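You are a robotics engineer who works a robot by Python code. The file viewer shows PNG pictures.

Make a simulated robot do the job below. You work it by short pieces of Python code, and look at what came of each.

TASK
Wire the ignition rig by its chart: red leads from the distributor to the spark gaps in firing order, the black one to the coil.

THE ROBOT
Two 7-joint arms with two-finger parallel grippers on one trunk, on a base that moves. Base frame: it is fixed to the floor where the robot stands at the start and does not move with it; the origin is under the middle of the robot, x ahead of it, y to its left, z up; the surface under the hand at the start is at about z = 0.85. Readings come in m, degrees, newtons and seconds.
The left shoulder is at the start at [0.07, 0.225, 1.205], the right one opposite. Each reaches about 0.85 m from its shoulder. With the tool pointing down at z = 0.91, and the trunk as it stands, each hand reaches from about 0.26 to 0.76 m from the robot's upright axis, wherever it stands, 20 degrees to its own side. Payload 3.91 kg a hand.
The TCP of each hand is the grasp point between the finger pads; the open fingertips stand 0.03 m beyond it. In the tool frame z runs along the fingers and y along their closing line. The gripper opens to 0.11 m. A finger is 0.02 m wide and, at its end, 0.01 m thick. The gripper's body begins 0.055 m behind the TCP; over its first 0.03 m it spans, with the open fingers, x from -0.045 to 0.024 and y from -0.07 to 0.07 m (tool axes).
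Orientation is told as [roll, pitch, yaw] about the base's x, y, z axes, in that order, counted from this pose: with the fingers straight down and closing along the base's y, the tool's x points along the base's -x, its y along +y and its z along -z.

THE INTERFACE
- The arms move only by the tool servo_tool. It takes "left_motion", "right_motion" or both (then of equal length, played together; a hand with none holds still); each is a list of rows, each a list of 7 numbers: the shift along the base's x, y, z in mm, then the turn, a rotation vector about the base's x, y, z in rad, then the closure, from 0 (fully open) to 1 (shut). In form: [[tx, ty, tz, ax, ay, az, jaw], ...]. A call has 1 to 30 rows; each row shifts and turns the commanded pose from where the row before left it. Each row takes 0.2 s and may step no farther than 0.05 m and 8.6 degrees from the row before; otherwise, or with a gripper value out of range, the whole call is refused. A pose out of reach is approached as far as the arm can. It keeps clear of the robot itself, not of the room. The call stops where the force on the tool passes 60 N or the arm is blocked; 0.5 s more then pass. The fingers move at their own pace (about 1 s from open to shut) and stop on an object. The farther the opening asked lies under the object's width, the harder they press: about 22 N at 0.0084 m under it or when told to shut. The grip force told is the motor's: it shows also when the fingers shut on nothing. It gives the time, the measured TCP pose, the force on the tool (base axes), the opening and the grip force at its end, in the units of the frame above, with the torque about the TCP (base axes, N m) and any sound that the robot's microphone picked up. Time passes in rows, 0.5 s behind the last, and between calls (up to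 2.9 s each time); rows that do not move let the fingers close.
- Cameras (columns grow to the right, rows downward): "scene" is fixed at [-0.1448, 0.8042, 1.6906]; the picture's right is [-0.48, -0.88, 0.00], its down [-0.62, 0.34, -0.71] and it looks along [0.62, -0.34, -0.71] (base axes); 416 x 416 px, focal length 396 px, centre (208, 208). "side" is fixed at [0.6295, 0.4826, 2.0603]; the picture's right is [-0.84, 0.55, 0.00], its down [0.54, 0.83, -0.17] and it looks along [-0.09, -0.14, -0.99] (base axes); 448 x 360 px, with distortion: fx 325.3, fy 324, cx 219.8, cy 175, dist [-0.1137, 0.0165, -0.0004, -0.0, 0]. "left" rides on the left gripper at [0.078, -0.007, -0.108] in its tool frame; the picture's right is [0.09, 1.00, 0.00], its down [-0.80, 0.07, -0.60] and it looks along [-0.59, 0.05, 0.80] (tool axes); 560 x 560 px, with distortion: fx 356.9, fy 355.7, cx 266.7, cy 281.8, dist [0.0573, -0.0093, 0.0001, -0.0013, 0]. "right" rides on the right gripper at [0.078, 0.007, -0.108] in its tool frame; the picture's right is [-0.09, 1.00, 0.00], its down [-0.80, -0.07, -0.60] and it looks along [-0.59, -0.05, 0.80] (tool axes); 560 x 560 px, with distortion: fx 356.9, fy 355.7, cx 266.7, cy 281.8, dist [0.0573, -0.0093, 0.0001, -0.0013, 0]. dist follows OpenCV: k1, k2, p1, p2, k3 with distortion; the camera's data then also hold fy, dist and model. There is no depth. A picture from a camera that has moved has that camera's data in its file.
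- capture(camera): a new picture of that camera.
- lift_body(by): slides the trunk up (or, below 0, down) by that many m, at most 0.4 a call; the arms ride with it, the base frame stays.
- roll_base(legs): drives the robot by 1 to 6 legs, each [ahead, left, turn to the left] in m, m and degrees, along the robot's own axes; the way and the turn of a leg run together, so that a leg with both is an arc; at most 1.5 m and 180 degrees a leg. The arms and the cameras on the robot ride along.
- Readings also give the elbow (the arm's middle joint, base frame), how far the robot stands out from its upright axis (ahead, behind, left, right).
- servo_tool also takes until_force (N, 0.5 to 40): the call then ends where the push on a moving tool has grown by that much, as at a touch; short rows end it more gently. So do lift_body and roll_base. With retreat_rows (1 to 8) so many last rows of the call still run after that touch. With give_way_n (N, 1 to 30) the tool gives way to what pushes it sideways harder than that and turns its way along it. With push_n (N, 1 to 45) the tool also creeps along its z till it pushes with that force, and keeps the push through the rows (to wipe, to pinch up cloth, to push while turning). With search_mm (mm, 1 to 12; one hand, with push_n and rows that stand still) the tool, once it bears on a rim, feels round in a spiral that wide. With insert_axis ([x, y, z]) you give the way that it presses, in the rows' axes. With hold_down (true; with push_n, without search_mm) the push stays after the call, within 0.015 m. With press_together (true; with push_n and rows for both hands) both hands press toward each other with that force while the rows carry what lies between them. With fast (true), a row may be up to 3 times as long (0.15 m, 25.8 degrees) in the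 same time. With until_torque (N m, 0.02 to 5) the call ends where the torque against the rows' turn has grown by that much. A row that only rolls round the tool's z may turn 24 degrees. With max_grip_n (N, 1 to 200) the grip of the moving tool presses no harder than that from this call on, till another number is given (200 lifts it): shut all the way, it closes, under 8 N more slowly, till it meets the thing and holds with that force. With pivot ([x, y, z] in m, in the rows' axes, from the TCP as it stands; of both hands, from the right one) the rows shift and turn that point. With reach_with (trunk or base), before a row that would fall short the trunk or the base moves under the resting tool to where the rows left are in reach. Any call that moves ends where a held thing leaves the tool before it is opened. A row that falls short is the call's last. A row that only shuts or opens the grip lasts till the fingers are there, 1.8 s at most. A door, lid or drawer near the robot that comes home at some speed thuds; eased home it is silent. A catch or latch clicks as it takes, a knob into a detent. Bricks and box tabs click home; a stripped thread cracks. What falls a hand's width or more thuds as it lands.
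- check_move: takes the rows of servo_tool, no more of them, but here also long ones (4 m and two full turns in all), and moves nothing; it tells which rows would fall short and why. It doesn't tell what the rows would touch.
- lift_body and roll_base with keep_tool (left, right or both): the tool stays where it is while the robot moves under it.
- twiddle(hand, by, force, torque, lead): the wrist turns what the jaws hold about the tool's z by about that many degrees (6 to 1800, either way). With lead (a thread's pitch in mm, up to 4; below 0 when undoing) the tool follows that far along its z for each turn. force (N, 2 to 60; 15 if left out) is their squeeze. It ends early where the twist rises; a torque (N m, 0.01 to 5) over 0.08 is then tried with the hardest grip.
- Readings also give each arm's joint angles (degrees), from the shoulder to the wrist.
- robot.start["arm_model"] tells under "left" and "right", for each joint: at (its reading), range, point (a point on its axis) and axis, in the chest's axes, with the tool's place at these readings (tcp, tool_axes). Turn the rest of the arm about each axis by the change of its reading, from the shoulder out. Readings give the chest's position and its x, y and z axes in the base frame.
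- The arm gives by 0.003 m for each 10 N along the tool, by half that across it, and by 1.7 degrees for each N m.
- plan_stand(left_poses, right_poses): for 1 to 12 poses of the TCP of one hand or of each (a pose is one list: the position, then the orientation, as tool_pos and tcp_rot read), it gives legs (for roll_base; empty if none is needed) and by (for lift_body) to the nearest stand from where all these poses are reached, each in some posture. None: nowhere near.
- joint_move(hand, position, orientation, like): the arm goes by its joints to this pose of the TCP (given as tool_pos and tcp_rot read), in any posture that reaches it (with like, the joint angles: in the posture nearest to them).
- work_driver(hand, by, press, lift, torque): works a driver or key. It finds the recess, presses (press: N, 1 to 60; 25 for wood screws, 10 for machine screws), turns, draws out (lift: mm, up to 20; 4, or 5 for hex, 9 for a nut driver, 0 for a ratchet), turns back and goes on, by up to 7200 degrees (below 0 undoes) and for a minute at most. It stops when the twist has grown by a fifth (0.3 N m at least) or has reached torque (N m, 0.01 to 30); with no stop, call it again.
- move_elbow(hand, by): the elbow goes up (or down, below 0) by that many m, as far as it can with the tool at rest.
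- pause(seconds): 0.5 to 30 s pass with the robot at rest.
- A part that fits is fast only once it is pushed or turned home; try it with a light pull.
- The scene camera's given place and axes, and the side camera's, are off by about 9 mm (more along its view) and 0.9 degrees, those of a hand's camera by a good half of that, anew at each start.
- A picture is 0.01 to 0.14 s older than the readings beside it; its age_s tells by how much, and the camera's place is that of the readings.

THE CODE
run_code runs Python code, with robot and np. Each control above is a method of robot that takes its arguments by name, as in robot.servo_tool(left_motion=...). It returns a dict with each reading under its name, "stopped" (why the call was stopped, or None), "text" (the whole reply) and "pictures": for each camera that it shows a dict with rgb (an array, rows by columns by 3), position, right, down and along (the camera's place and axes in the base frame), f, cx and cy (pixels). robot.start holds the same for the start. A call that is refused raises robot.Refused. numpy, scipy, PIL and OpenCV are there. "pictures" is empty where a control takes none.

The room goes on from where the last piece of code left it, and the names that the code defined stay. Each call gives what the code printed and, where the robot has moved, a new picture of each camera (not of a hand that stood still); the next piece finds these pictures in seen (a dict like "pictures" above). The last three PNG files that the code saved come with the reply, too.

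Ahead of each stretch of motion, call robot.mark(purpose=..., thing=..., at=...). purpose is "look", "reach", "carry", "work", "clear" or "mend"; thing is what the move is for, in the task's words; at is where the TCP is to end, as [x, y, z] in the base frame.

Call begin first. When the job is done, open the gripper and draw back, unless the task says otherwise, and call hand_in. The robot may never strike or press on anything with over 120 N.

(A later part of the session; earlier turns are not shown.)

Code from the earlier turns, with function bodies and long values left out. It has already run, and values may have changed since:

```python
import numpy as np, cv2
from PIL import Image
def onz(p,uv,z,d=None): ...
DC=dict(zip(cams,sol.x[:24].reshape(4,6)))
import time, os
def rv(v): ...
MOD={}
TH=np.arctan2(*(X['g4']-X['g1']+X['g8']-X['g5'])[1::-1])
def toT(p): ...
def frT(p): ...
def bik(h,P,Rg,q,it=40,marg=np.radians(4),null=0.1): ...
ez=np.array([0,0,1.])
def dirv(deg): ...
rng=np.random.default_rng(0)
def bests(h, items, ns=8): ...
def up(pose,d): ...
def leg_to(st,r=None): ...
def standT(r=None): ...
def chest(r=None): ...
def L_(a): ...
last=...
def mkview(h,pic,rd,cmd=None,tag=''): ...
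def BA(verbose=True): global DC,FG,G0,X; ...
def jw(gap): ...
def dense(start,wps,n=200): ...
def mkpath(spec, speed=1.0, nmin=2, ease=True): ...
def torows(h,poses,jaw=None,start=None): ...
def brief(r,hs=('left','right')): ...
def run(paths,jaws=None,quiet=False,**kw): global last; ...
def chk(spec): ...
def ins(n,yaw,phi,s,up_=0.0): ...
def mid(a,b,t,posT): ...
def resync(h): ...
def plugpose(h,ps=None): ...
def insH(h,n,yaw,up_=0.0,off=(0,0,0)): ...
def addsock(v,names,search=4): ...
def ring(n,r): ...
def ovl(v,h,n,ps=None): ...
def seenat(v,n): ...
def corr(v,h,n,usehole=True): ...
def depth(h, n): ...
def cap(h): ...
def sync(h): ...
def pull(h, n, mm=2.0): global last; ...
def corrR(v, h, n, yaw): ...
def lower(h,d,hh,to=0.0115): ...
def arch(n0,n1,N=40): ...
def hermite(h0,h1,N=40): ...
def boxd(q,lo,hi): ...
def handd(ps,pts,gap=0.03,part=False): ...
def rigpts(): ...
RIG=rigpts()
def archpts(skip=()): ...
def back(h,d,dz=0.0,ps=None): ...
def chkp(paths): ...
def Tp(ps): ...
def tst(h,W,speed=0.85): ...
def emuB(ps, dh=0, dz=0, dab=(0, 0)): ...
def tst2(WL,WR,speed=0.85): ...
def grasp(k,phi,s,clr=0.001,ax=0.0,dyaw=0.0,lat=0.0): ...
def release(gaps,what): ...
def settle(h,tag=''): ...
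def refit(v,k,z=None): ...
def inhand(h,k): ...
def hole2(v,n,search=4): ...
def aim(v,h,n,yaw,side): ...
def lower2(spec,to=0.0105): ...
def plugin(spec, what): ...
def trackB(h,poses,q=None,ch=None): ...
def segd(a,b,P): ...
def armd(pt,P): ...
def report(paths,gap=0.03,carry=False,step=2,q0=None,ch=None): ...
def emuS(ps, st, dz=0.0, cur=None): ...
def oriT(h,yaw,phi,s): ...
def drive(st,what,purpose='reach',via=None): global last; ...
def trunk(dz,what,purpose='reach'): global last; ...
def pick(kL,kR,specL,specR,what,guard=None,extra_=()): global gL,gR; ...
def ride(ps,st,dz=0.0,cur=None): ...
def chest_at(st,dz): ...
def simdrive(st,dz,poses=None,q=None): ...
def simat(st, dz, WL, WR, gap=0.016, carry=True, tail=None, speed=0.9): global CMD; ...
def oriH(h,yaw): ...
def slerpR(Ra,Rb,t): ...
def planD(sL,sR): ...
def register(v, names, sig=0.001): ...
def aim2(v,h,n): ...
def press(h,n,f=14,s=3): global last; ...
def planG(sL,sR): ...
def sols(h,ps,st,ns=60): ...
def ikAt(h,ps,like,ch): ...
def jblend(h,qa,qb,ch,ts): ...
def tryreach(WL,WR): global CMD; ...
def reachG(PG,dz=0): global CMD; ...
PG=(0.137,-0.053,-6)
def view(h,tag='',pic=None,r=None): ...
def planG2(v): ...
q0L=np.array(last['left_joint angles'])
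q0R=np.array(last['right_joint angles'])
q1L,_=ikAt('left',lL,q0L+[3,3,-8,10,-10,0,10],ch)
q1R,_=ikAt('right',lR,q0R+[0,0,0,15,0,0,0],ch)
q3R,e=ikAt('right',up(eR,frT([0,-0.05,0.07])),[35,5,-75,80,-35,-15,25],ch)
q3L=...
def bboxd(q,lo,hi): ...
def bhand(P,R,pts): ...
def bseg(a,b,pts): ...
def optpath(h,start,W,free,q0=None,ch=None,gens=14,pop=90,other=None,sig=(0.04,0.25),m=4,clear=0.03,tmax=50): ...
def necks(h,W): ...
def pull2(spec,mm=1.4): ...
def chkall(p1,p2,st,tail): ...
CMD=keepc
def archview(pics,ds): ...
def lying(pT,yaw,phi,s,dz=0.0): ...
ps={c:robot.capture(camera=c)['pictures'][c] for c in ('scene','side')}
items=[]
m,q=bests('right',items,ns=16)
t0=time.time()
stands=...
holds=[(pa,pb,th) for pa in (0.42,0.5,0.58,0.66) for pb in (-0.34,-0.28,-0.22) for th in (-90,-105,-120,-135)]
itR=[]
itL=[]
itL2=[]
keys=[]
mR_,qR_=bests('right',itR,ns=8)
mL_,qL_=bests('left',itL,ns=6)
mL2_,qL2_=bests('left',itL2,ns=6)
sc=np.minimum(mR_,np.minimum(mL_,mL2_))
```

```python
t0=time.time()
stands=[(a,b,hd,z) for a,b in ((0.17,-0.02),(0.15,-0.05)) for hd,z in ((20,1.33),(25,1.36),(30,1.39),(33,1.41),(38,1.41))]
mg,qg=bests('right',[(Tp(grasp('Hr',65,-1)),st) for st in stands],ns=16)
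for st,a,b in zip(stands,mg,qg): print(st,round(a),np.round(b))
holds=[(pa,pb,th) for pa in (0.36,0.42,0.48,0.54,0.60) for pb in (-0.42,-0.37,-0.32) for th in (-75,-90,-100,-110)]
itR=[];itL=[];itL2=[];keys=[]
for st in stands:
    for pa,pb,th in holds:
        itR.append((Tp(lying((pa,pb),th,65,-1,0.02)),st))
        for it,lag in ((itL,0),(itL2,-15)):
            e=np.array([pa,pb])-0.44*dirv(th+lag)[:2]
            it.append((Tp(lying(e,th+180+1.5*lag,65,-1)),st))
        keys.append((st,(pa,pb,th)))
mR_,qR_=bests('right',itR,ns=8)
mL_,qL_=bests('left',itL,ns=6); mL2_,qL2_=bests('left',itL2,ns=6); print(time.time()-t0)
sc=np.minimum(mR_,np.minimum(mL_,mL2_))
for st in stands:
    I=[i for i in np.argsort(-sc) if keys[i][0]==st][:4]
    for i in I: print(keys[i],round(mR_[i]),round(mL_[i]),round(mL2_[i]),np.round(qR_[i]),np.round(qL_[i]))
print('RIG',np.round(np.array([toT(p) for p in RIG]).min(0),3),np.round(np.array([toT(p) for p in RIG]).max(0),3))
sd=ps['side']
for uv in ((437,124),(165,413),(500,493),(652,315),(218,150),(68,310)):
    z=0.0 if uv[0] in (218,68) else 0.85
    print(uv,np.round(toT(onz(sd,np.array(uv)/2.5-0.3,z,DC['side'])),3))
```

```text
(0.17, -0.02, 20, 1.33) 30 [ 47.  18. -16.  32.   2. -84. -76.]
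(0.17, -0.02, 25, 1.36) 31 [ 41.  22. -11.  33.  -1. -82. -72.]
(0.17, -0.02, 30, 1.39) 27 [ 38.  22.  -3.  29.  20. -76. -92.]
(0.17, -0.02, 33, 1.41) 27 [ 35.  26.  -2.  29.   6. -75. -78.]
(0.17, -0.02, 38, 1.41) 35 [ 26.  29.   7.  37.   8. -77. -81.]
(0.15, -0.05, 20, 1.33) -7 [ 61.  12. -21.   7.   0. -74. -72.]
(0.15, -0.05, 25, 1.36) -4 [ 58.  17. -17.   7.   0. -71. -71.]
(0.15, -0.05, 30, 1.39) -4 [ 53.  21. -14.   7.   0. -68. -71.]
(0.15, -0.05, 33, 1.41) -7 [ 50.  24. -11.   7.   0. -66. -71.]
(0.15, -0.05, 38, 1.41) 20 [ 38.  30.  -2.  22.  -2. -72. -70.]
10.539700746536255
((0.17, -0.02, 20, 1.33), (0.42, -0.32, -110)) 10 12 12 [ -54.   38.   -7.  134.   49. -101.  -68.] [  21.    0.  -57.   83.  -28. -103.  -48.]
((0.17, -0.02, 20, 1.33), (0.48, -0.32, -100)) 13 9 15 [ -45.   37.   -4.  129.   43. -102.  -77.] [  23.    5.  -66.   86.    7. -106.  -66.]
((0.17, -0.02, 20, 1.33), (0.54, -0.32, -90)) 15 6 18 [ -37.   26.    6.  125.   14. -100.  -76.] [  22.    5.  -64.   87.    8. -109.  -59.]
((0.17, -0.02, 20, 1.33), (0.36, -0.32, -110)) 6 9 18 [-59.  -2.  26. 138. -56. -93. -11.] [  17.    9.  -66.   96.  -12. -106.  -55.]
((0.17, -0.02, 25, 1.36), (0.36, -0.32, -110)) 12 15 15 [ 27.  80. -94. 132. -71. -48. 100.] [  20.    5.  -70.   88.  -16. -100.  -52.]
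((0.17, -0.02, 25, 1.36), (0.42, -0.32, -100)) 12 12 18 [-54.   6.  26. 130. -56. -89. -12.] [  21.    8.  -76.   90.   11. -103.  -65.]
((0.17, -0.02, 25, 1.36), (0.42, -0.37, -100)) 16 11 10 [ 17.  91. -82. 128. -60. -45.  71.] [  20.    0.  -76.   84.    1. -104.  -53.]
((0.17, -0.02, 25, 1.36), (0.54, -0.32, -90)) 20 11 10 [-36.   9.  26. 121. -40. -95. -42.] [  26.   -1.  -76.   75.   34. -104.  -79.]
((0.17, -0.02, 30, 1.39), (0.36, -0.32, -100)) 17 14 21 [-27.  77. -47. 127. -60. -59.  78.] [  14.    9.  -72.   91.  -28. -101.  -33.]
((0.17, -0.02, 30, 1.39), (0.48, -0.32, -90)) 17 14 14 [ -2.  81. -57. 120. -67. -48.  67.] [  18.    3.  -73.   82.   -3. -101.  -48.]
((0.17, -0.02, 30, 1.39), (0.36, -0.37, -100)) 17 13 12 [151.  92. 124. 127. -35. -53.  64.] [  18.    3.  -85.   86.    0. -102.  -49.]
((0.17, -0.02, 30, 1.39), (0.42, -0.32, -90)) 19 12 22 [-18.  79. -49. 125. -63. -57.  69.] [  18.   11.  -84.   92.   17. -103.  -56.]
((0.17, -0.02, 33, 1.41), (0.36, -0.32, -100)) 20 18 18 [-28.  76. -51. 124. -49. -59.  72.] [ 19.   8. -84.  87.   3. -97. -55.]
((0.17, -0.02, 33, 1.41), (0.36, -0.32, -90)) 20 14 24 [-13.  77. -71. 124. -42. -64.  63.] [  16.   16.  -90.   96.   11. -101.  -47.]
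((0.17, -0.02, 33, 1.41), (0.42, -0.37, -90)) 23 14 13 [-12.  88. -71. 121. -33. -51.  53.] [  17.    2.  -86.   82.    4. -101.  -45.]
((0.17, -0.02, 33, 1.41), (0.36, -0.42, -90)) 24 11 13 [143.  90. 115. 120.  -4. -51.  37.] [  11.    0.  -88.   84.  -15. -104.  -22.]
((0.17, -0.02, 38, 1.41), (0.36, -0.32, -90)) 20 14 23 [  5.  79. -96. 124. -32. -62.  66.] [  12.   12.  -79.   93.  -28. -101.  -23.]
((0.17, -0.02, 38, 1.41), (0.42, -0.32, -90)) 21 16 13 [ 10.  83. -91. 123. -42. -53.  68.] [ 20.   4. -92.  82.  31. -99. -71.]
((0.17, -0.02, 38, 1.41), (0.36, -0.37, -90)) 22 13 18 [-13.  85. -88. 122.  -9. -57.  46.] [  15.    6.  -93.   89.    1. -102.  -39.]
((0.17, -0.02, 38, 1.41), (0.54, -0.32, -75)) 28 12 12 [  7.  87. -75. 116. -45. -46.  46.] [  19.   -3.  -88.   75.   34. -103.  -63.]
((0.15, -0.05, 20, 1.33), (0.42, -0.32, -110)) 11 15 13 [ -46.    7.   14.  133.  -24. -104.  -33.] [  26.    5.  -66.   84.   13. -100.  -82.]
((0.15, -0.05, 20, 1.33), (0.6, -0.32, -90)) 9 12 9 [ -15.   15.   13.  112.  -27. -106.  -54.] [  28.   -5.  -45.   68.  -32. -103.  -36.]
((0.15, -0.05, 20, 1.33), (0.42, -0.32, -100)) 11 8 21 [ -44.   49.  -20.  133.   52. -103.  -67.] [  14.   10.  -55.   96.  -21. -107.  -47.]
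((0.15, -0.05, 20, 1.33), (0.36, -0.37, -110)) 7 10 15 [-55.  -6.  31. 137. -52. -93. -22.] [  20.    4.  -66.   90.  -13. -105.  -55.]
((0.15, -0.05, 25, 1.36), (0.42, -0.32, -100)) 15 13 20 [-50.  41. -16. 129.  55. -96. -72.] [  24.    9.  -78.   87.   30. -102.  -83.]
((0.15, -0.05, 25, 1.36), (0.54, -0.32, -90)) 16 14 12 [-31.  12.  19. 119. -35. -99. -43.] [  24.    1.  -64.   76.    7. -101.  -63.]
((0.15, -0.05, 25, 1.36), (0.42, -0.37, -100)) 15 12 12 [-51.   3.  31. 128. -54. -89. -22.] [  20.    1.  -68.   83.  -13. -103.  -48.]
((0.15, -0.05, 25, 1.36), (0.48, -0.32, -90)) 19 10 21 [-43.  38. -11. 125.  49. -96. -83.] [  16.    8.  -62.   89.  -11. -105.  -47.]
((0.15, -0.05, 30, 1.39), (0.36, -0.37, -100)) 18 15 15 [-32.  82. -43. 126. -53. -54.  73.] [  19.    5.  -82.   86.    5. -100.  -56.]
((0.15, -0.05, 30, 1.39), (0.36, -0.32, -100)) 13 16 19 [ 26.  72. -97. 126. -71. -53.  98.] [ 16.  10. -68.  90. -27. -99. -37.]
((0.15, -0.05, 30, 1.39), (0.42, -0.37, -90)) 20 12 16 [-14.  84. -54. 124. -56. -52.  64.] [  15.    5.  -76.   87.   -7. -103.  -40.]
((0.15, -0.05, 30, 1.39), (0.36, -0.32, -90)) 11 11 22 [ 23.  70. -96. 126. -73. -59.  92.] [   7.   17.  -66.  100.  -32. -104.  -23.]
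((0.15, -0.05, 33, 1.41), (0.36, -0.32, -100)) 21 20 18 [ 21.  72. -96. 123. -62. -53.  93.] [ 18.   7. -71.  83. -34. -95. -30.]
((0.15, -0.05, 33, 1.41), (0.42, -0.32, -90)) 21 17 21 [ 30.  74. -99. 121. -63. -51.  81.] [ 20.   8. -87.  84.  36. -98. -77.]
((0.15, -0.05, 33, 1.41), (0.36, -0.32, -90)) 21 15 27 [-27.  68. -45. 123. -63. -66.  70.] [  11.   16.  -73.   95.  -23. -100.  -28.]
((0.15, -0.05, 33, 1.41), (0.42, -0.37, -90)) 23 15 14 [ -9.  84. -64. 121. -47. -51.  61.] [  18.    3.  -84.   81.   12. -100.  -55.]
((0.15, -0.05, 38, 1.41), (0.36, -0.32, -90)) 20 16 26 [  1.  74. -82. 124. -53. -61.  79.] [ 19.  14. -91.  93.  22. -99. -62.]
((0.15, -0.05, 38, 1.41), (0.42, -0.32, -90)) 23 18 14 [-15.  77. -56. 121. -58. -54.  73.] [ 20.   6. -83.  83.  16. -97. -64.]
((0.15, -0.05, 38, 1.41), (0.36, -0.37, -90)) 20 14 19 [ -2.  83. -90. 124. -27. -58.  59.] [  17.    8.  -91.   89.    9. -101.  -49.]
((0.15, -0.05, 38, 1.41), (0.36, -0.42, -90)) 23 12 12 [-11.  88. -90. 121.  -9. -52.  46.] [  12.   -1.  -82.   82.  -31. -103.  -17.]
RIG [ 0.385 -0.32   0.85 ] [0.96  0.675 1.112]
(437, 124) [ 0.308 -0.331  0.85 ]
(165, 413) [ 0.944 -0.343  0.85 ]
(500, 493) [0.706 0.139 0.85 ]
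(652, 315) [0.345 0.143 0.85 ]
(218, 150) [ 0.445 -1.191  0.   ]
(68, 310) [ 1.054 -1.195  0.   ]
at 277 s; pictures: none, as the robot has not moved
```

```python
st=(0,0,0,1.41)
xs=(0.45,0.5,0.55,0.6,0.65,0.7); ys=(-0.15,-0.08,0.0,0.08,0.16)
for yaw in (35,55,75,95):
    m,q=bests('left',[(Tp(lying((x,y),yaw,65,-1)),st) for y in ys for x in xs],ns=10)
    print('left yaw',yaw); 
    for y,r in zip(ys,m.reshape(len(ys),-1)): print('  y',y,np.round(r))
xs=(0.2,0.25,0.3,0.35,0.4,0.45); ys=(-0.42,-0.35,-0.28,-0.2)
for yaw in (-90,-105,-120,-135):
    m,q=bests('right',[(Tp(lying((x,y),yaw,65,-1,0.02)),st) for y in ys for x in xs],ns=10)
    print('right yaw',yaw); 
    for y,r,qq in zip(ys,m.reshape(len(ys),-1),q.reshape(len(ys),-1,7)): print('  y',y,np.round(r),np.round(qq[2]))
```

```text
left yaw 35
  y -0.15 [ -10.  -32.  -61.  -99. -129. -165.]
  y -0.08 [  17.   12.    4.  -38.  -83. -107.]
  y 0.0 [ 31.  26.  22.  13. -22. -66.]
  y 0.08 [ 39.  39.  35.  28.  17. -33.]
  y 0.16 [ 41.  43.  46.  40.  30. -25.]
left yaw 55
  y -0.15 [ -43.  -63.  -88. -117. -156. -199.]
  y -0.08 [   9.   -4.  -34.  -71. -107. -147.]
  y 0.0 [  25.   20.   13.  -12.  -65. -110.]
  y 0.08 [ 29.  31.  27.  19. -26. -62.]
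  y 0.16 [ 33.  35.  38.  32.  20. -37.]
left yaw 75
  y -0.15 [ -73.  -94. -120. -148. -180. -228.]
  y -0.08 [  -8.  -35.  -64. -101. -138. -179.]
  y 0.0 [  18.   13.   -5.  -52. -167. -129.]
  y 0.08 [ 22.  25.  19.  -3. -47. -94.]
  y 0.16 [ 24.  29.  31.  23. -22. -71.]
left yaw 95
  y -0.15 [ -96. -120. -147. -175. -207. -254.]
  y -0.08 [ -32.  -62.  -89. -125. -171. -195.]
  y 0.0 [  12.    5.  -34.  -79. -111. -160.]
  y 0.08 [  17.   19.   12.  -32.  -77. -125.]
  y 0.16 [  18.   23.   24.   -6.  -51. -104.]
right yaw -90
  y -0.42 [28. 29. 18. 31. 29. 30.] [ 47.  67. -93. 103. -66. -45.  37.]
  y -0.35 [24. 29. 27. 25. 24. 26.] [-23.  34. -20. 110.  24. -88. -83.]
  y -0.28 [24. 22. 21. 19. 20. 21.] [-17.  31. -22. 110. -22. -94. -38.]
  y -0.2 [15. 15. 14. 14. 15. 17.] [  -6.   30.  -43.  107.   -2. -101.  -42.]
right yaw -105
  y -0.42 [26. 12. 26. 24. 23. 25.] [-23.  26.  -5. 104.  29. -89. -90.]
  y -0.35 [26. 23. 20. 19. 18. 20.] [-20.  22.  -1. 106. -38. -95. -30.]
  y -0.28 [20. 18. 16. 15. 15. 16.] [-16.  27. -23. 108.  -2. -99. -44.]
  y -0.2 [13. 10. 10. 10. 11. 13.] [  -9.   21.  -32.  104.  -13. -105.  -28.]
right yaw -120
  y -0.42 [25. 22. 19.  9. 18. 20.] [-18.  25.  -6. 100.  33. -96. -83.]
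  y -0.35 [21. 17. 15. 14. 14. 15.] [ -18.   25.  -12.  104.   15. -100.  -58.]
  y -0.28 [15. 12. 11. 11. 11. 13.] [ -15.   16.   -9.  104.  -26. -104.  -23.]
  y -0.2 [10.  8.  8.  8.  8. 10.] [  73.   21. -124.   93.  -76.  -11.  108.]
right yaw -135
  y -0.42 [19. 16. 13. 13. 14. 16.] [ -13.   13.   17.   96.  -33. -102.  -28.]
  y -0.35 [16. 13. 10. 10. 11. 13.] [ -14.   11.    7.  100.  -27. -105.  -23.]
  y -0.28 [13. 10.  9.  8.  8. 10.] [  71.   38. -119.   93.  -75.  -12.  105.]
  y -0.2 [9. 9. 9. 9. 6. 8.] [  73.   24. -122.   91.  -75.   -6.  116.]
at 277 s; pictures: none, as the robot has not moved
```

```python
S1=(0.17,-0.01,35.0); S2=(0.17,0.0,-12.0)
ch=chest()
def relP(st,xy): return (np.array(st[:2])+(rv(ez*np.radians(st[2]))@np.r_[xy,0])[:2])
gR0=grasp('Hr',62,-1); preR=back('right',0.03,0.035,gR0)
print(sols('right',preR,S1+(1.41,)))
gL0=lying((0.735,-0.01),50,65,-1)
print(sols('left',gL0,S2+(1.41,)))
b1L=back('left',0.04,0.012); b1R=back('right',0.04,0.012)
b2L=back('left',0.08,0.06); b2R=back('right',0.10,0.03)
qbL,e=ikAt('left',b2L,last['left_joint angles'],ch); print(np.round(qbL),e)
qbR,e=ikAt('right',b2R,last['right_joint angles'],ch); print(np.round(qbR),e)
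for qp in ([75,25,-50,70,20,-60,-85],[80,30,-70,70,20,-40,-85],[75,35,-80,75,25,-35,-85],[85,30,-80,70,20,-30,-80]):
    pk=jblend('left',qp,qp,ch,[0])[0]
    print(qp,np.round(toT(pk[0]),3),'z',np.round(toT(pk[1][:,2]),2),'x',np.round(toT(pk[1][:,0]),2))
    simdrive(S1,0,{'left':pk},{'left':qp}); simdrive(S2,0,{'left':pk},{'left':qp})
```

```text
[[  78.     12.    130.     47.     35.     38.    139.      0.63   -0.06    1.34]
 [  54.     40.    -48.     21.    -71.    -52.      3.      0.62   -0.19    1.28]
 [  24.     30.      1.     52.      5.    -90.    -76.      0.54   -0.21    1.18]
 [  30.     26.     -2.     44.     42.    -86.   -111.      0.55   -0.18    1.19]
 [  27.     34.      2.     48.    -32.    -88.    -44.      0.56   -0.22    1.2 ]
 [  67.     33.   -110.     16.    -73.     -2.     26.      0.63   -0.14    1.3 ]
 [  35.     38.     -8.     38.    -55.    -81.    -21.      0.59   -0.22    1.23]
 [  62.     36.    -78.     14.    -73.    -28.     13.      0.63   -0.16    1.3 ]]
[[  33.      5.    -50.     55.    -22.    -80.    -55.      0.46    0.18    1.17]
 [  63.     -3.   -105.     36.    -67.    -30.     16.      0.53    0.11    1.27]
 [  47.      4.    -65.     43.    -58.    -66.    -14.      0.5     0.16    1.21]
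 [  27.     -4.    -45.     51.     39.    -77.   -114.      0.42    0.14    1.15]
 [  28.      1.    -48.     56.     18.    -81.    -93.      0.43    0.16    1.15]
 [  39.      5.    -54.     50.    -42.    -76.    -34.      0.48    0.17    1.18]]
[  52.   88. -109.  100.   28.   24. -112.] 3.5340892293110297e-16
[ -6.  -8. -70.  99.  73. -27. -19.] 3.1198766559263697e-16
[75, 25, -50, 70, 20, -60, -85] [0.74  0.529 1.51 ] z [ 0.89  0.46 -0.01] x [-0.38  0.75  0.54]
drive left [274, 286, 292, 295, 295, 294, 292] [222, 220, 218, 217, 218, 220, 225]
drive left [274, 272, 291, 317, 319, 340, 377] [222, 180, 151, 137, 113, 111, 133]
[80, 30, -70, 70, 20, -40, -85] [0.76  0.462 1.5  ] z [0.95 0.19 0.24] x [-0.3   0.54  0.79]
drive left [224, 227, 230, 233, 236, 238, 238] [200, 203, 206, 209, 211, 212, 212]
drive left [224, 223, 241, 275, 301, 326, 366] [200, 185, 173, 157, 132, 124, 139]
[75, 35, -80, 75, 25, -35, -85] [0.748 0.448 1.396] z [0.98 0.07 0.19] x [-0.2   0.46  0.86]
drive left [135, 138, 142, 146, 149, 151, 152] [129, 132, 133, 133, 134, 135, 138]
drive left [135, 127, 148, 188, 213, 242, 290] [129, 102, 103, 112, 118, 100, 107]
[85, 30, -80, 70, 20, -30, -80] [0.759 0.403 1.505] z [ 0.95 -0.03  0.31] x [-0.26  0.5   0.83]
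drive left [211, 213, 216, 219, 222, 223, 224] [193, 195, 198, 201, 203, 204, 204]
drive left [211, 214, 235, 272, 311, 346, 377] [193, 181, 180, 175, 150, 143, 157]
at 277 s; pictures: none, as the robot has not moved
```

```python
print('G:',PG if 'PG' in globals() else None, q0L,q1L,q0R,q1R,q3L,q3R)
AR=np.r_[archpts(),RIG]; ART=np.array([toT(p) for p in AR])
def fam(h,ps,st,ns=40):
    a,b,hd,z=st; Rb=rv(ez*np.radians(hd)); p,R=Tp(ps); lim=MOD[h]['lim']; o=np.array([a,b+0.004,z])
    q=lim.mean(1)+(lim[:,1]-lim[:,0])*0.35*rng.uniform(-1,1,(ns,7))
    q,err,pts=bik(h,np.tile((p-o)@Rb,(ns,1)),np.tile(Rb.T@R,(ns,1,1)),q,it=40,null=0.05)
    ok=err<0.002; q=q[ok]; pts=pts[ok]@Rb.T+o
    mg=np.degrees(np.minimum(q-lim[:,0],lim[:,1]-q)).min(1) if ok.any() else np.array([])
    return np.degrees(q),mg,np.array([armd(p,ART) for p in pts]),pts
for st in ((0.17,-0.02,-12),(0.17,-0.02,-25),(0.13,-0.065,-12),(0.13,-0.065,-25),(0.09,-0.12,-10),(0.09,-0.12,0)):
    for xy in ((0.74,-0.02),(0.70,-0.08),(0.66,-0.12),(0.62,-0.06)):
        q,mg,cl,pts=fam('left',lying(xy,50,65,-1),st+(1.41,))
        if len(q)==0: print(st,xy,'none'); continue
        i=mg.argmax(); j=np.where(mg>10,cl,-1).argmax()
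        print(st,xy,'best margin',round(mg[i]),'clear',round(cl[i]*1000),np.round(q[i]),'| best clear',round(cl[j]*1000),round(mg[j]),np.round(q[j]))
```

```text
G: (0.137, -0.053, -6) [ 51.4  10.2 -51.1  24.7 -40.7 -64.1 -33.5] [ 52.3445  13.7291 -48.8068  34.6181 -57.5813 -69.726  -19.5436] [ 60.  -10.7 -67.8   4.1 -60.5 -47.7   4.6] [ 58.6349  -2.7891 -59.8014  23.854  -76.4935 -59.2097  19.0717] [ 74.4443 134.0735 -91.3805 119.6715 -37.9469  58.8554  41.179 ] [ 34.4832  10.3919 -66.5932  88.478  -38.4454  -4.0873  31.9731]
(0.17, -0.02, -12) (0.74, -0.02) best margin 28 clear 25 [ 36.   5. -50.  52. -30. -78. -48.] | best clear 121 18 [  63.   -4. -106.   34.  -66.  -28.   14.]
(0.17, -0.02, -12) (0.7, -0.08) best margin 22 clear 52 [ 34.  -1. -54.  51. -22. -82. -50.] | best clear 95 17 [ 49.  -6. -70.  35. -60. -64.  -7.]
(0.17, -0.02, -12) (0.66, -0.12) best margin 17 clear 72 [ 33.  -6. -57.  51. -19. -85. -48.] | best clear 121 11 [ 48. -12. -71.  33. -61. -67.  -2.]
(0.17, -0.02, -12) (0.62, -0.06) best margin 27 clear 23 [ 28.   4. -54.  65. -56. -88. -14.] | best clear 156 12 [  69.   -9. -125.   59.  -72.  -20.   49.]
(0.17, -0.02, -25) (0.74, -0.02) best margin 33 clear -2 [ 26.  19. -37.  66. -41. -82. -37.] | best clear 121 14 [  63.   19. -102.   56.  -70.  -33.   27.]
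(0.17, -0.02, -25) (0.7, -0.08) best margin 31 clear 32 [ 30.  12. -43.  61. -51. -84. -21.] | best clear 174 14 [  68.    6. -117.   53.  -70.  -21.   41.]
(0.17, -0.02, -25) (0.66, -0.12) best margin 25 clear 47 [ 26.   7. -45.  65. -33. -90. -34.] | best clear 201 12 [  69.   -3. -121.   51.  -72.  -16.   48.]
(0.17, -0.02, -25) (0.62, -0.06) best margin 22 clear 8 [ 17.  13. -39.  77. -61. -93.  -9.] | best clear 170 10 [  70.    9. -121.   73.  -74.  -24.   58.]
(0.13, -0.065, -12) (0.74, -0.02) best margin 32 clear 63 [ 41.   9. -51.  46. -36. -71. -46.] | best clear 156 21 [  66.   -2. -117.   31.  -62.  -16.   13.]
(0.13, -0.065, -12) (0.7, -0.08) best margin 26 clear 84 [ 39.   3. -52.  48. -32. -77. -44.] | best clear 183 14 [  64.   -9. -114.   28.  -66.  -20.   17.]
(0.13, -0.065, -12) (0.66, -0.12) best margin 22 clear 97 [ 34.  -1. -53.  52. -24. -82. -49.] | best clear 194 10 [  61.  -13. -107.   29.  -69.  -29.   19.]
(0.13, -0.065, -12) (0.62, -0.06) best margin 30 clear 50 [ 28.  10. -51.  68. -49. -85. -25.] | best clear 180 18 [  73.   -3. -129.   62.  -66.  -16.   46.]
(0.13, -0.065, -25) (0.74, -0.02) best margin 38 clear 32 [ 28.  23. -35.  63. -42. -77. -40.] | best clear 130 19 [  64.   24. -103.   55.  -65.  -30.   19.]
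(0.13, -0.065, -25) (0.7, -0.08) best margin 34 clear 61 [ 31.  17. -41.  61. -50. -80. -27.] | best clear 141 19 [  22.   -4.  -26.   55.   65.  -70. -142.]
(0.13, -0.065, -25) (0.66, -0.12) best margin 31 clear 79 [ 30.  12. -43.  62. -52. -84. -20.] | best clear 221 17 [  73.    4. -127.   56.  -67.  -13.   46.]
(0.13, -0.065, -25) (0.62, -0.06) best margin 26 clear 34 [ 15.  20. -35.  80. -51. -89. -23.] | best clear 189 17 [  74.   15. -127.   76.  -67.  -22.   54.]
(0.09, -0.12, -10) (0.74, -0.02) best margin 32 clear 116 [ 44.   9. -48.  38. -29. -66. -59.] | best clear 197 11 [  62.   -3. -102.   13.  -56.  -22.  -11.]
(0.09, -0.12, -10) (0.7, -0.08) best margin 28 clear 128 [ 40.   5. -49.  44. -26. -73. -56.] | best clear 218 15 [  64.   -8. -114.   22.  -61.  -17.    7.]
(0.09, -0.12, -10) (0.66, -0.12) best margin 26 clear 137 [ 37.   3. -52.  49. -28. -77. -50.] | best clear 234 13 [  66.  -10. -121.   30.  -65.  -15.   20.]
(0.09, -0.12, -10) (0.62, -0.06) best margin 34 clear 85 [ 29.  15. -49.  68. -41. -81. -39.] | best clear 179 20 [  72.    6. -123.   60.  -64.  -22.   33.]
(0.09, -0.12, 0) (0.74, -0.02) none
(0.09, -0.12, 0) (0.7, -0.08) best margin 10 clear 186 [ 47. -13. -53.  22. -11. -65. -73.] | best clear 186 10 [ 47. -13. -53.  22. -11. -65. -73.]
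(0.09, -0.12, 0) (0.66, -0.12) best margin 11 clear 181 [ 42. -12. -58.  32. -16. -72. -64.] | best clear 184 10 [ 45. -13. -60.  29. -25. -69. -54.]
(0.09, -0.12, 0) (0.62, -0.06) best margin 27 clear 109 [ 33.   4. -56.  59. -26. -79. -55.] | best clear 191 14 [  68.   -9. -123.   46.  -64.  -20.   23.]
at 277 s; pictures: none, as the robot has not moved
```

```python
S1=(0.168,0.003,36.0); S2=(0.07,-0.10,-12.0); c0=standT()
def legdist(sa,sb,leg=(0.363,-0.253)):
    th=np.radians(sb[2]-sa[2]); d=np.array([sb[0]-sa[0],sb[1]-sa[1],0]); v=rv(ez*(-th/2))@d/np.sinc(th/2/np.pi); p=np.array([sa[0],sa[1],0.]); o=[]
    for t in (np.arange(40)+0.5)/40:
        p=p+rv(ez*th*t)@v/40; o.append((np.hypot(p[0]-leg[0],p[1]-leg[1]),p[0]))
    return np.round(np.min(o,0)[0],3),np.round(np.max(o,0)[1],3)
print(legdist(c0,S1),legdist(S1,S2))
gL0=lying((0.70,-0.05),50,65,-1); eL=emuS(gL0,S2)
Rb=rv(ez*(np.radians(c0[2])+TH)); ob=frT([c0[0],c0[1],0])
pkL=(ob+Rb@np.array([0.63,0.19,1.31]), rv(Rb@np.array([0,-np.radians(58),0]))@eL[1])
print('park z',np.round(toT(pkL[1][:,2]),2),'x',np.round(toT(pkL[1][:,0]),2))
gR0=grasp('Hr',62,-1); pkR=emuS(up(back('right',0.03,0.0,gR0),frT([-0.06,0.01,0.10])),S1)
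qR1,e=ikAt('right',pkR,[15,35,0,65,5,-85,-70],ch); print(np.round(qR1),e,np.round(toT(pkR[0]),3))
mL1=mid(b2L,pkL,0.35,(0.385,0.58,1.16)); mL2=mid(b2L,pkL,0.75,(0.44,0.51,1.29))
jr=jblend('right',qbR,qR1,ch,[0.33,0.66]); print([np.round(toT(p[0]),3) for p in jr])
WL=[b1L,b2L,mL1,mL2,pkL]; WR=[b1R,b2R]+jr+[pkR]
p1=mkpath({'left':WL,'right':WR},speed=0.85); print(len(p1['left'])); print(chkp(p1)); e1=report(p1,0.026)
```

```text
(np.float64(0.322), np.float64(0.168)) (np.float64(0.303), np.float64(0.167))
park z [ 0.85  0.42 -0.31] x [-0.18  0.79  0.58]
[   8.   30.   14.   81.    1. -104.  -76.] 2.6140481261683004e-16 [ 0.405 -0.319  1.009]
[array([0.446, 0.177, 0.938]), array([ 0.473, -0.079,  0.912])]
27
every row is in reach
left arch [11, 51, 67, 69, 72, 77, 90, 110, 124, 130, 114, 103, 100, 86] rig min 36
left arm  [111, 177, 232, 239, 242, 246, 247, 241, 224, 227, 212, 190, 169, 161] ikerr 18 q4max 142 end [ 63.  42. -71. 110.  24. -89. -70.]
right arch [10, 58, 69, 27, -7, -13, 13, 75, 142, 204, 263, 321, 381, 415] rig min 0
right arm  [133, 184, 192, 142, 91, 53, 61, 100, 148, 204, 265, 323, 383, 409] ikerr 0 q4max 101 end [   8.   29.   16.   80.   -8. -104.  -70.]
at 277 s; pictures: scene, side
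```

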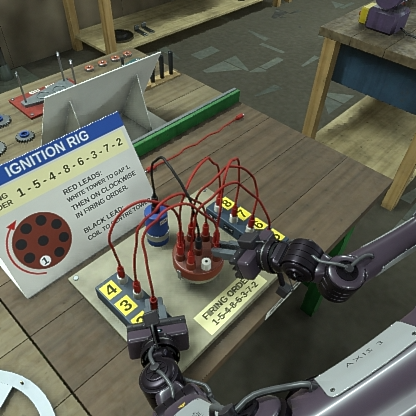

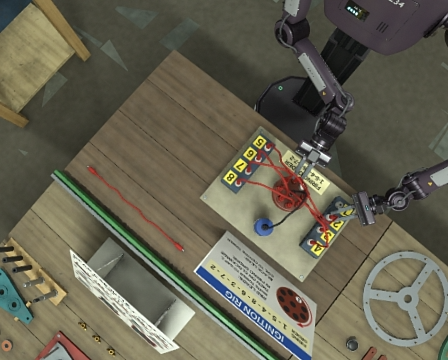

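```python
pkL=(ob+Rb@np.array([0.70,0.20,1.31]), rv(Rb@np.array([0,-np.radians(55),0]))@rv(ez*np.radians(-15))@eL[1])
pkR=emuS(up(back('right',0.03,0.0,gR0),frT([-0.04,0.01,0.09])),S1)
mL1=mid(b2L,pkL,0.2,(0.41,0.63,1.16)); mL2=mid(b2L,pkL,0.6,(0.52,0.58,1.29))
WL=optpath('left',b1L,[b2L,mL1,mL2,pkL],[1,2],gens=16,clear=0.04,tmax=22)
mR1=mid(b2R,pkR,0.2,(0.345,0.20,1.04)); mR2=mid(b2R,pkR,0.6,(0.37,-0.05,1.04))
WR=optpath('right',b1R,[b2R,mR1,mR2,pkR],[1,2],gens=16,clear=0.04,tmax=22)
p1=mkpath({'left':[b1L]+WL,'right':[b1R]+WR},speed=0.85); print(len(p1['left'])); print(chkp(p1)); e1=report(p1,0.026)
simdrive(S1,0,{'left':pkL,'right':pkR},e1); simdrive(S2,0,{'left':pkL},e1)
```

```text
left cost 0.654 err,margin,clear [ 0.     24.252   0.0311] gens 16 20 s
[array([0.393, 0.605, 1.045]), array([0.433, 0.601, 1.131]), array([0.536, 0.533, 1.226]), array([0.651, 0.454, 1.31 ])]
right cost 7.882 err,margin,clear [0.     2.     0.0346] gens 16 19 s
[array([0.347, 0.35 , 1.073]), array([0.346, 0.176, 0.993]), array([ 0.415, -0.014,  0.959]), array([ 0.422, -0.33 ,  0.999])]
31
every row is in reach
left arch [11, 50, 66, 65, 61, 57, 52, 46, 52, 56, 66, 80, 76, 80, 97, 94] rig min 35
left arm  [111, 177, 228, 233, 231, 227, 221, 210, 181, 150, 130, 124, 132, 145, 145, 147] ikerr 0 q4max 120 end [ 63.  39. -63.  97.  -4. -74. -64.]
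right arch [10, 56, 77, 66, 56, 47, 37, 50, 74, 101, 155, 218, 281, 345, 395, 422] rig min 50
right arm  [133, 183, 201, 181, 158, 134, 111, 111, 134, 156, 191, 231, 277, 325, 374, 399] ikerr 0 q4max 115 end [  12.   32.    7.   73.   15. -101.  -87.]
drive left [94, 103, 102, 102, 102, 102, 104] [147, 143, 141, 141, 141, 142, 143]
drive right [410, 371, 297, 232, 176, 131, 97] [399, 382, 362, 309, 266, 233, 210]
drive left [94, 72, 120, 152, 200, 261, 327] [147, 146, 152, 136, 124, 107, 100]
at 277 s; pictures: scene, side
```

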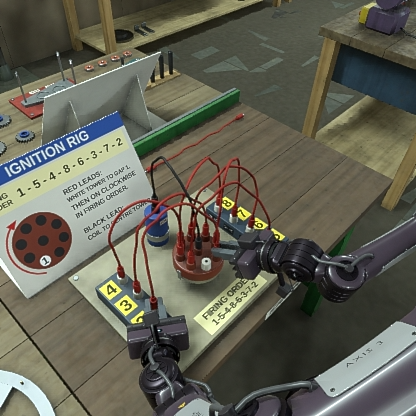

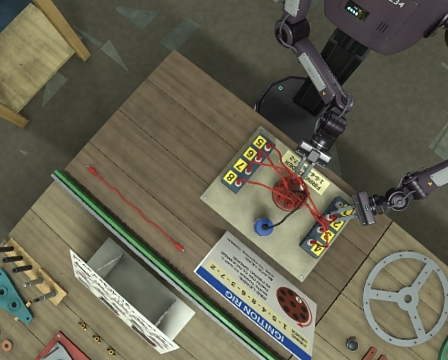

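```python
Q,PT,E=trackB('right',p1['right']); print(np.round(Q[::2]).astype(int))
Image.fromarray(archview(ps,[('T7','g2'),('T1','g5'),('T5','g3')])).save('a.png')
```

```text
[[  12   -4  -73   80   64  -38    8]
 [   8   -5  -77   92   77  -37   -7]
 [   0   -1  -74  105   78  -38  -19]
 [  -4    1  -65  113   72  -52  -27]
 [  -3    3  -58  115   69  -69  -33]
 [  -3    3  -49  115   60  -85  -35]
 [  -3    1  -39  112   51  -98  -41]
 [  -4    0  -27  109   45 -106  -53]
 [  -5    4  -22  109   41 -101  -59]
 [  -5    9  -19  107   39  -93  -62]
 [  -7   10  -11  106   35  -88  -69]
 [  -6    9    0  103   30  -87  -76]
 [  -2   13    7   98   26  -90  -82]
 [   3   19   10   90   22  -95  -85]
 [   8   28    9   80   18  -99  -86]
 [  12   32    7   73   15 -101  -87]]
at 277 s; pictures: a.png
```

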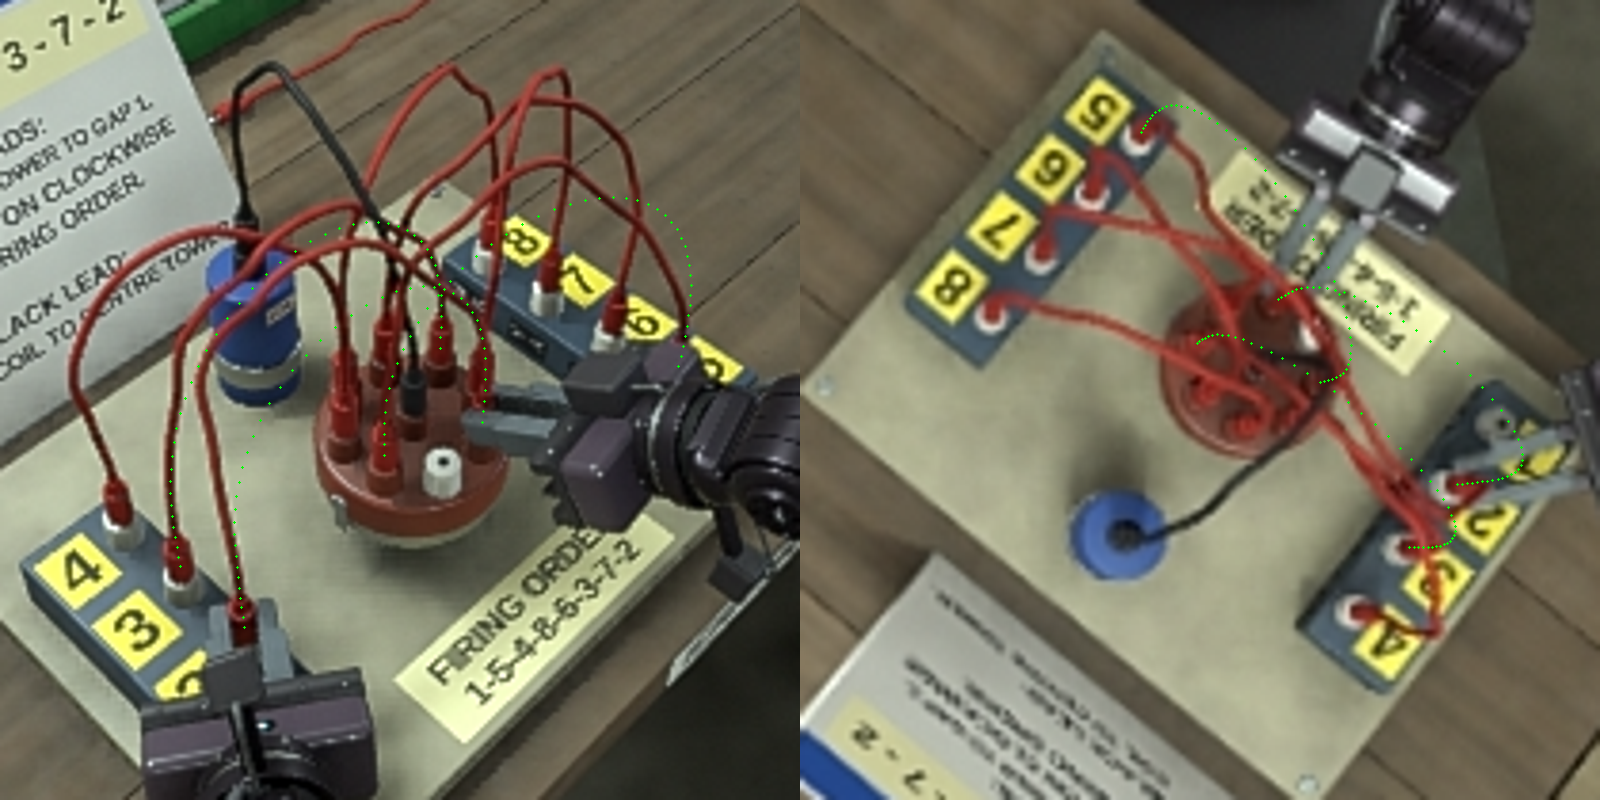

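```python
release({'left':0.026,'right':0.024},'seventh red lead')
n1=5
robot.mark(purpose='clear',thing='seventh red lead',at=L_(p1['left'][n1-1][0]))
run({h:p[:n1] for h,p in p1.items()},quiet=True); print(last['stopped'],last['left_wrist_force'],last['right_wrist_force'])
if not last['stopped'] and max(np.abs(last[h+'_wrist_force']).max() for h in CMD)<4:
    robot.mark(purpose='reach',thing='last red lead',at=L_(pkR[0]))
    run({h:p[n1:] for h,p in p1.items()},{'left':jw(0.030),'right':jw(0.030)})
    print(last['left_elbow'],last['right_elbow']); simdrive(S1,0)
```

```text
released [0.0254, 0.0246] None
None [0.2, -0.8, -0.5] [0.7, -0.7, -0.2]
t 286.8 stopped: None {"left joints allow a turn about the tool's z of": [210.0, -270.0], "right joints allow a turn about the tool's z of": [60.0, -160.0]}
  left [0.4834 0.63   1.3106] off cmd mm [0.6 0.7 0.6] deg [-0.1  0.2 -0. ] F [0.1, -1.2, 0.1] gap 0.0305 0.0 q [ 71.  41. -69.  97. -22. -73. -43.]
  right [ 0.5044 -0.1839  0.9986] off cmd mm [ 2.1  2.7 -0.4] deg [ 0.2  0.3 -0.1] F [-0.5, -0.1, 0.4] gap 0.0304 0.0 q [  13.   32.    6.   73.   16. -102.  -86.]
[0.0251, 0.6813, 1.3427] [0.166, -0.111, 1.1684]
drive left [94, 103, 102, 102, 102, 102, 104] [147, 143, 142, 142, 142, 143, 144]
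drive right [410, 371, 297, 232, 176, 131, 97] [398, 379, 358, 307, 264, 232, 209]
at 287 s; pictures: scene, right, left, side
```

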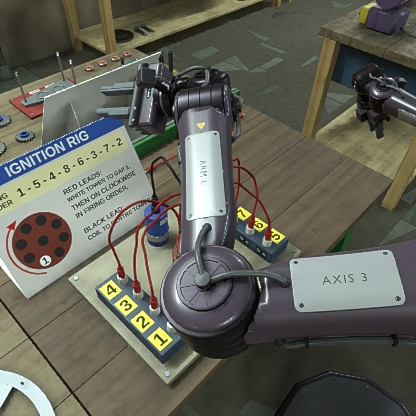

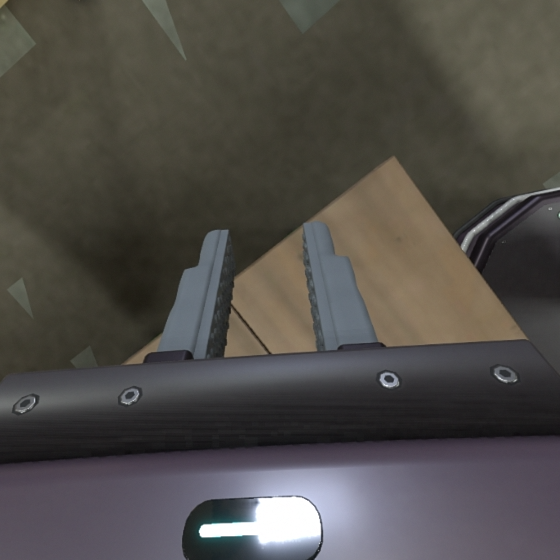

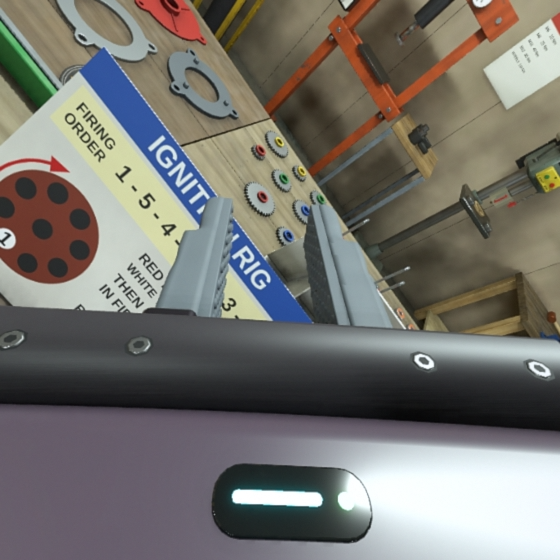

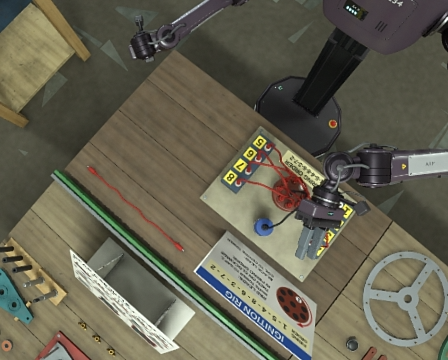

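```python
def drive(st,what,purpose='reach',h='left',keep=None):
    global last
    c=standT(); tgt=CMD[h] if keep==h else ride(CMD[h],st)
    robot.mark(purpose=purpose,thing=what,at=L_(tgt[0]))
    lg=leg_to(st); before=last; last=robot.roll_base(legs=[lg],**({'keep_tool':keep} if keep else {}))
    (x0,y0,h0),(x1,y1,h1)=before['robot x, y, heading'],last['robot x, y, heading']; Rz=rv(ez*np.radians(h1-h0))
    for k in CMD:
        if k!=keep: CMD[k]=(np.array([x1,y1,0])+Rz@(CMD[k][0]-[x0,y0,0]),Rz@CMD[k][1])
    print('stand',np.round(standT(),4)); brief(last)
drive(S1,'last red lead',h='right')
```

```text
stand [ 0.1608  0.0064 36.478   1.4106]
t 289.5 stopped: None {}
  left [0.4087 0.7442 1.3098] off cmd mm [ 8.9  5.1 -0.2] deg [-0.1  0.2 -0.2] F [0.2, -0.8, 0.5] gap 0.0305 0.0 q [ 71.  41. -69.  97. -22. -73. -43.]
  right [0.8738 0.0762 0.9975] off cmd mm [ 8.7  7.6 -1.5] deg [-0.   0.4 -0.2] F [-0.2, -1.2, 0.3] gap 0.0304 0.0 q [  13.   32.    6.   73.   16. -102.  -86.]
at 289 s; pictures: scene, right, left, side
```

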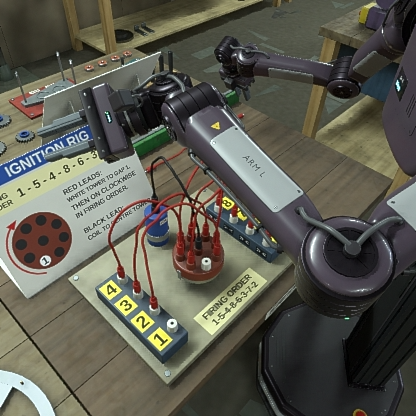

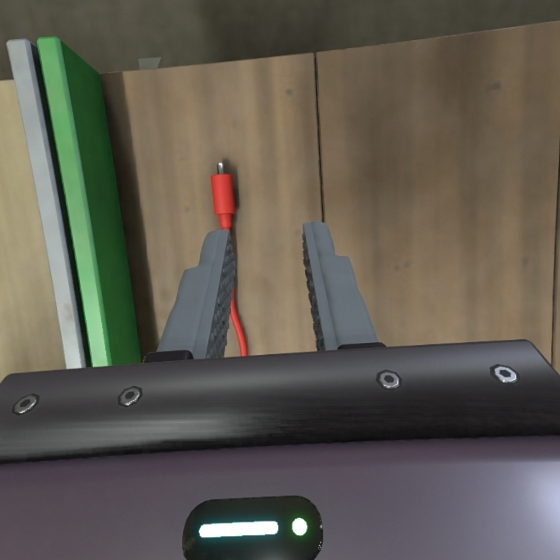

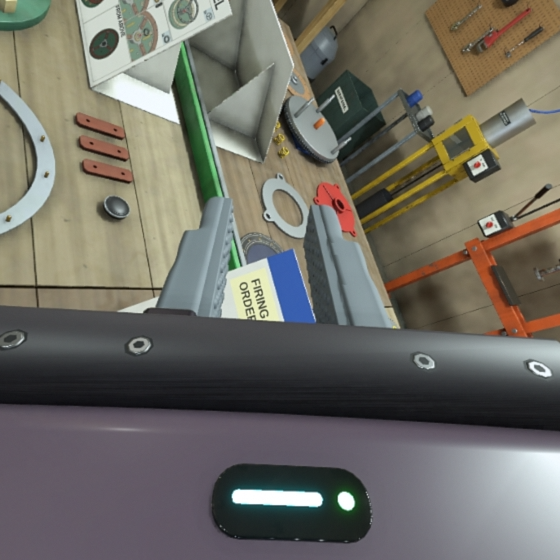

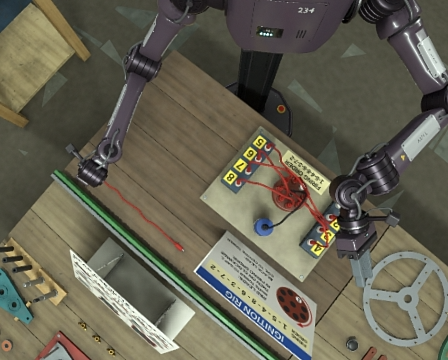

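```python
vr=settle('right'); vl=settle('left')
o=refit(vr,'Hr'); Image.fromarray(o).save('a.png')
pc=vr['p']; cp=toT(pc['position'])
B=[toT(onz(pc,np.array(uv,float),0.85,DC['right'])) for uv in ((103,75),(140,358))]; print(np.round(B,4))
for uv in ((55,38),(108,364),(38,38),(88,364),(30,40),(8,40)):
    p=toT(onz(pc,np.array(uv,float),0.85,DC['right'])); t=(np.mean(B,0)[0]-cp[0])/(p[0]-cp[0]); print(uv,np.round(cp+(p-cp)*t,4))
Image.fromarray(pc['rgb'][0:400,0:280]).resize((840,1200),Image.BICUBIC).save('b.png')
gR=grasp('Hr',62,-1,clr=0.0016,ax=-0.001)
cs=np.array([[x,y,z] for x in (-0.045,0.024) for y in (-0.07,0.07) for z in (-0.055,-0.085)]); print(np.round([toT(gR[0]+gR[1]@c) for c in cs],3))
```

```text
Hr [ 0.8904 -0.2412  0.858 ] shift [-0.4  1.5  0. ] yaw -89.9 was -90.2 0.0057
[[ 0.9703 -0.3333  0.85  ]
 [ 0.9736 -0.1158  0.85  ]]
(55, 38) [ 0.9719 -0.3315  0.9026]
(108, 364) [ 0.9719 -0.1313  0.9032]
(38, 38) [ 0.9719 -0.3232  0.9195]
(88, 364) [ 0.9719 -0.14    0.9255]
(30, 40) [ 0.9719 -0.3186  0.9269]
(8, 40) [ 0.9719 -0.3101  0.944 ]
[[ 0.96  -0.161  0.911]
 [ 0.96  -0.147  0.937]
 [ 0.82  -0.161  0.911]
 [ 0.82  -0.147  0.937]
 [ 0.96  -0.222  0.943]
 [ 0.96  -0.208  0.969]
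 [ 0.82  -0.222  0.943]
 [ 0.82  -0.208  0.969]]
at 289 s; pictures: a.png, b.png
```

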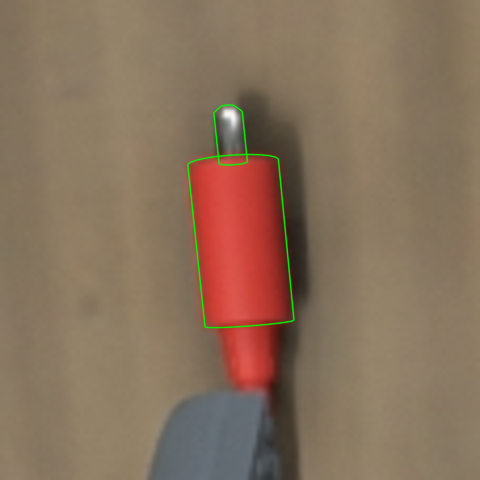

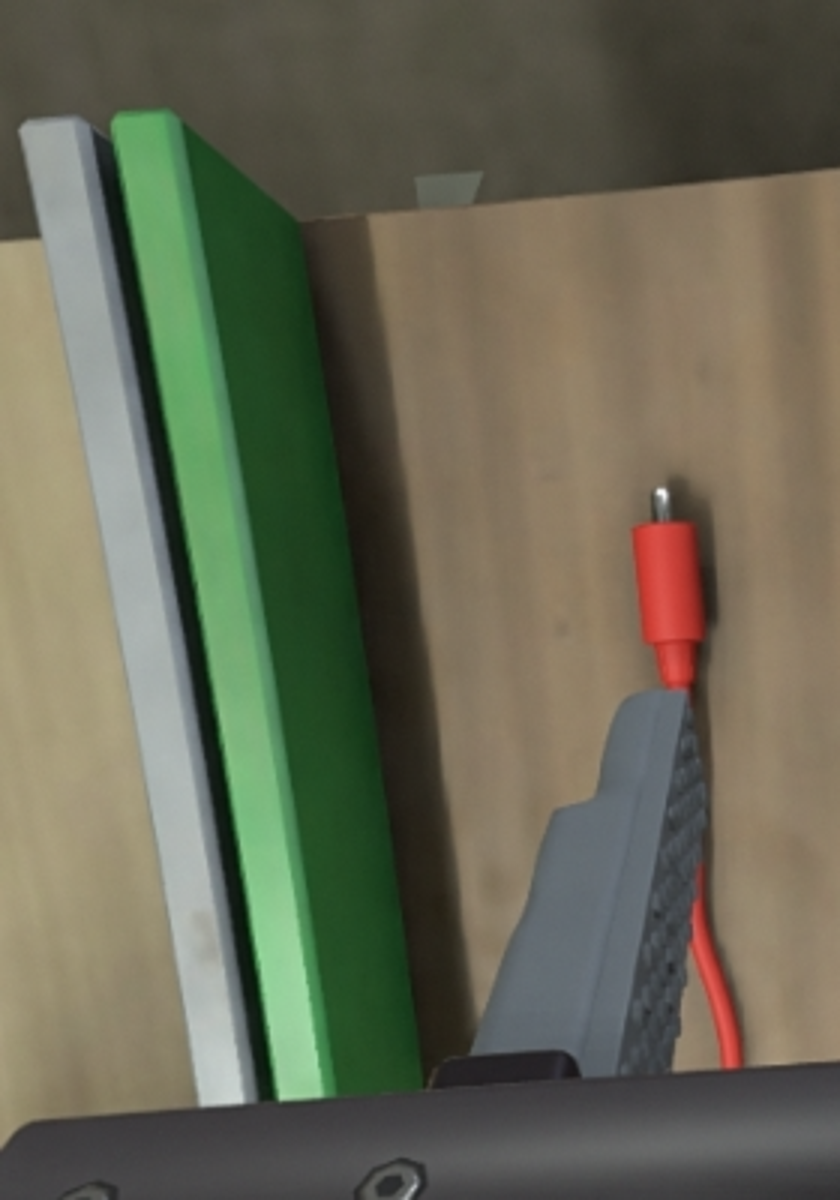

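```python
pre=up(gR,0.035)
paths=mkpath({'right':[up(pre,frT([-0.006,0.004,0.03])),pre]},speed=0.5); print(chkp(paths))
robot.mark(purpose='reach',thing='last red lead',at=L_(gR[0]))
run(paths)
```

```text
every row is in reach
t 291.3 stopped: None {"right joints allow a turn about the tool's z of": [310.0, -160.0]}
  right [0.9195 0.0537 0.9176] off cmd mm [ 2.3  0.4 -0.5] deg [ 0.  -0.1 -0.1] F [0.2, -0.7, 1.1] gap 0.0304 0.1 q [ 23.  31.   6.  46.  11. -83. -85.]
at 291 s; pictures: scene, right, side
```

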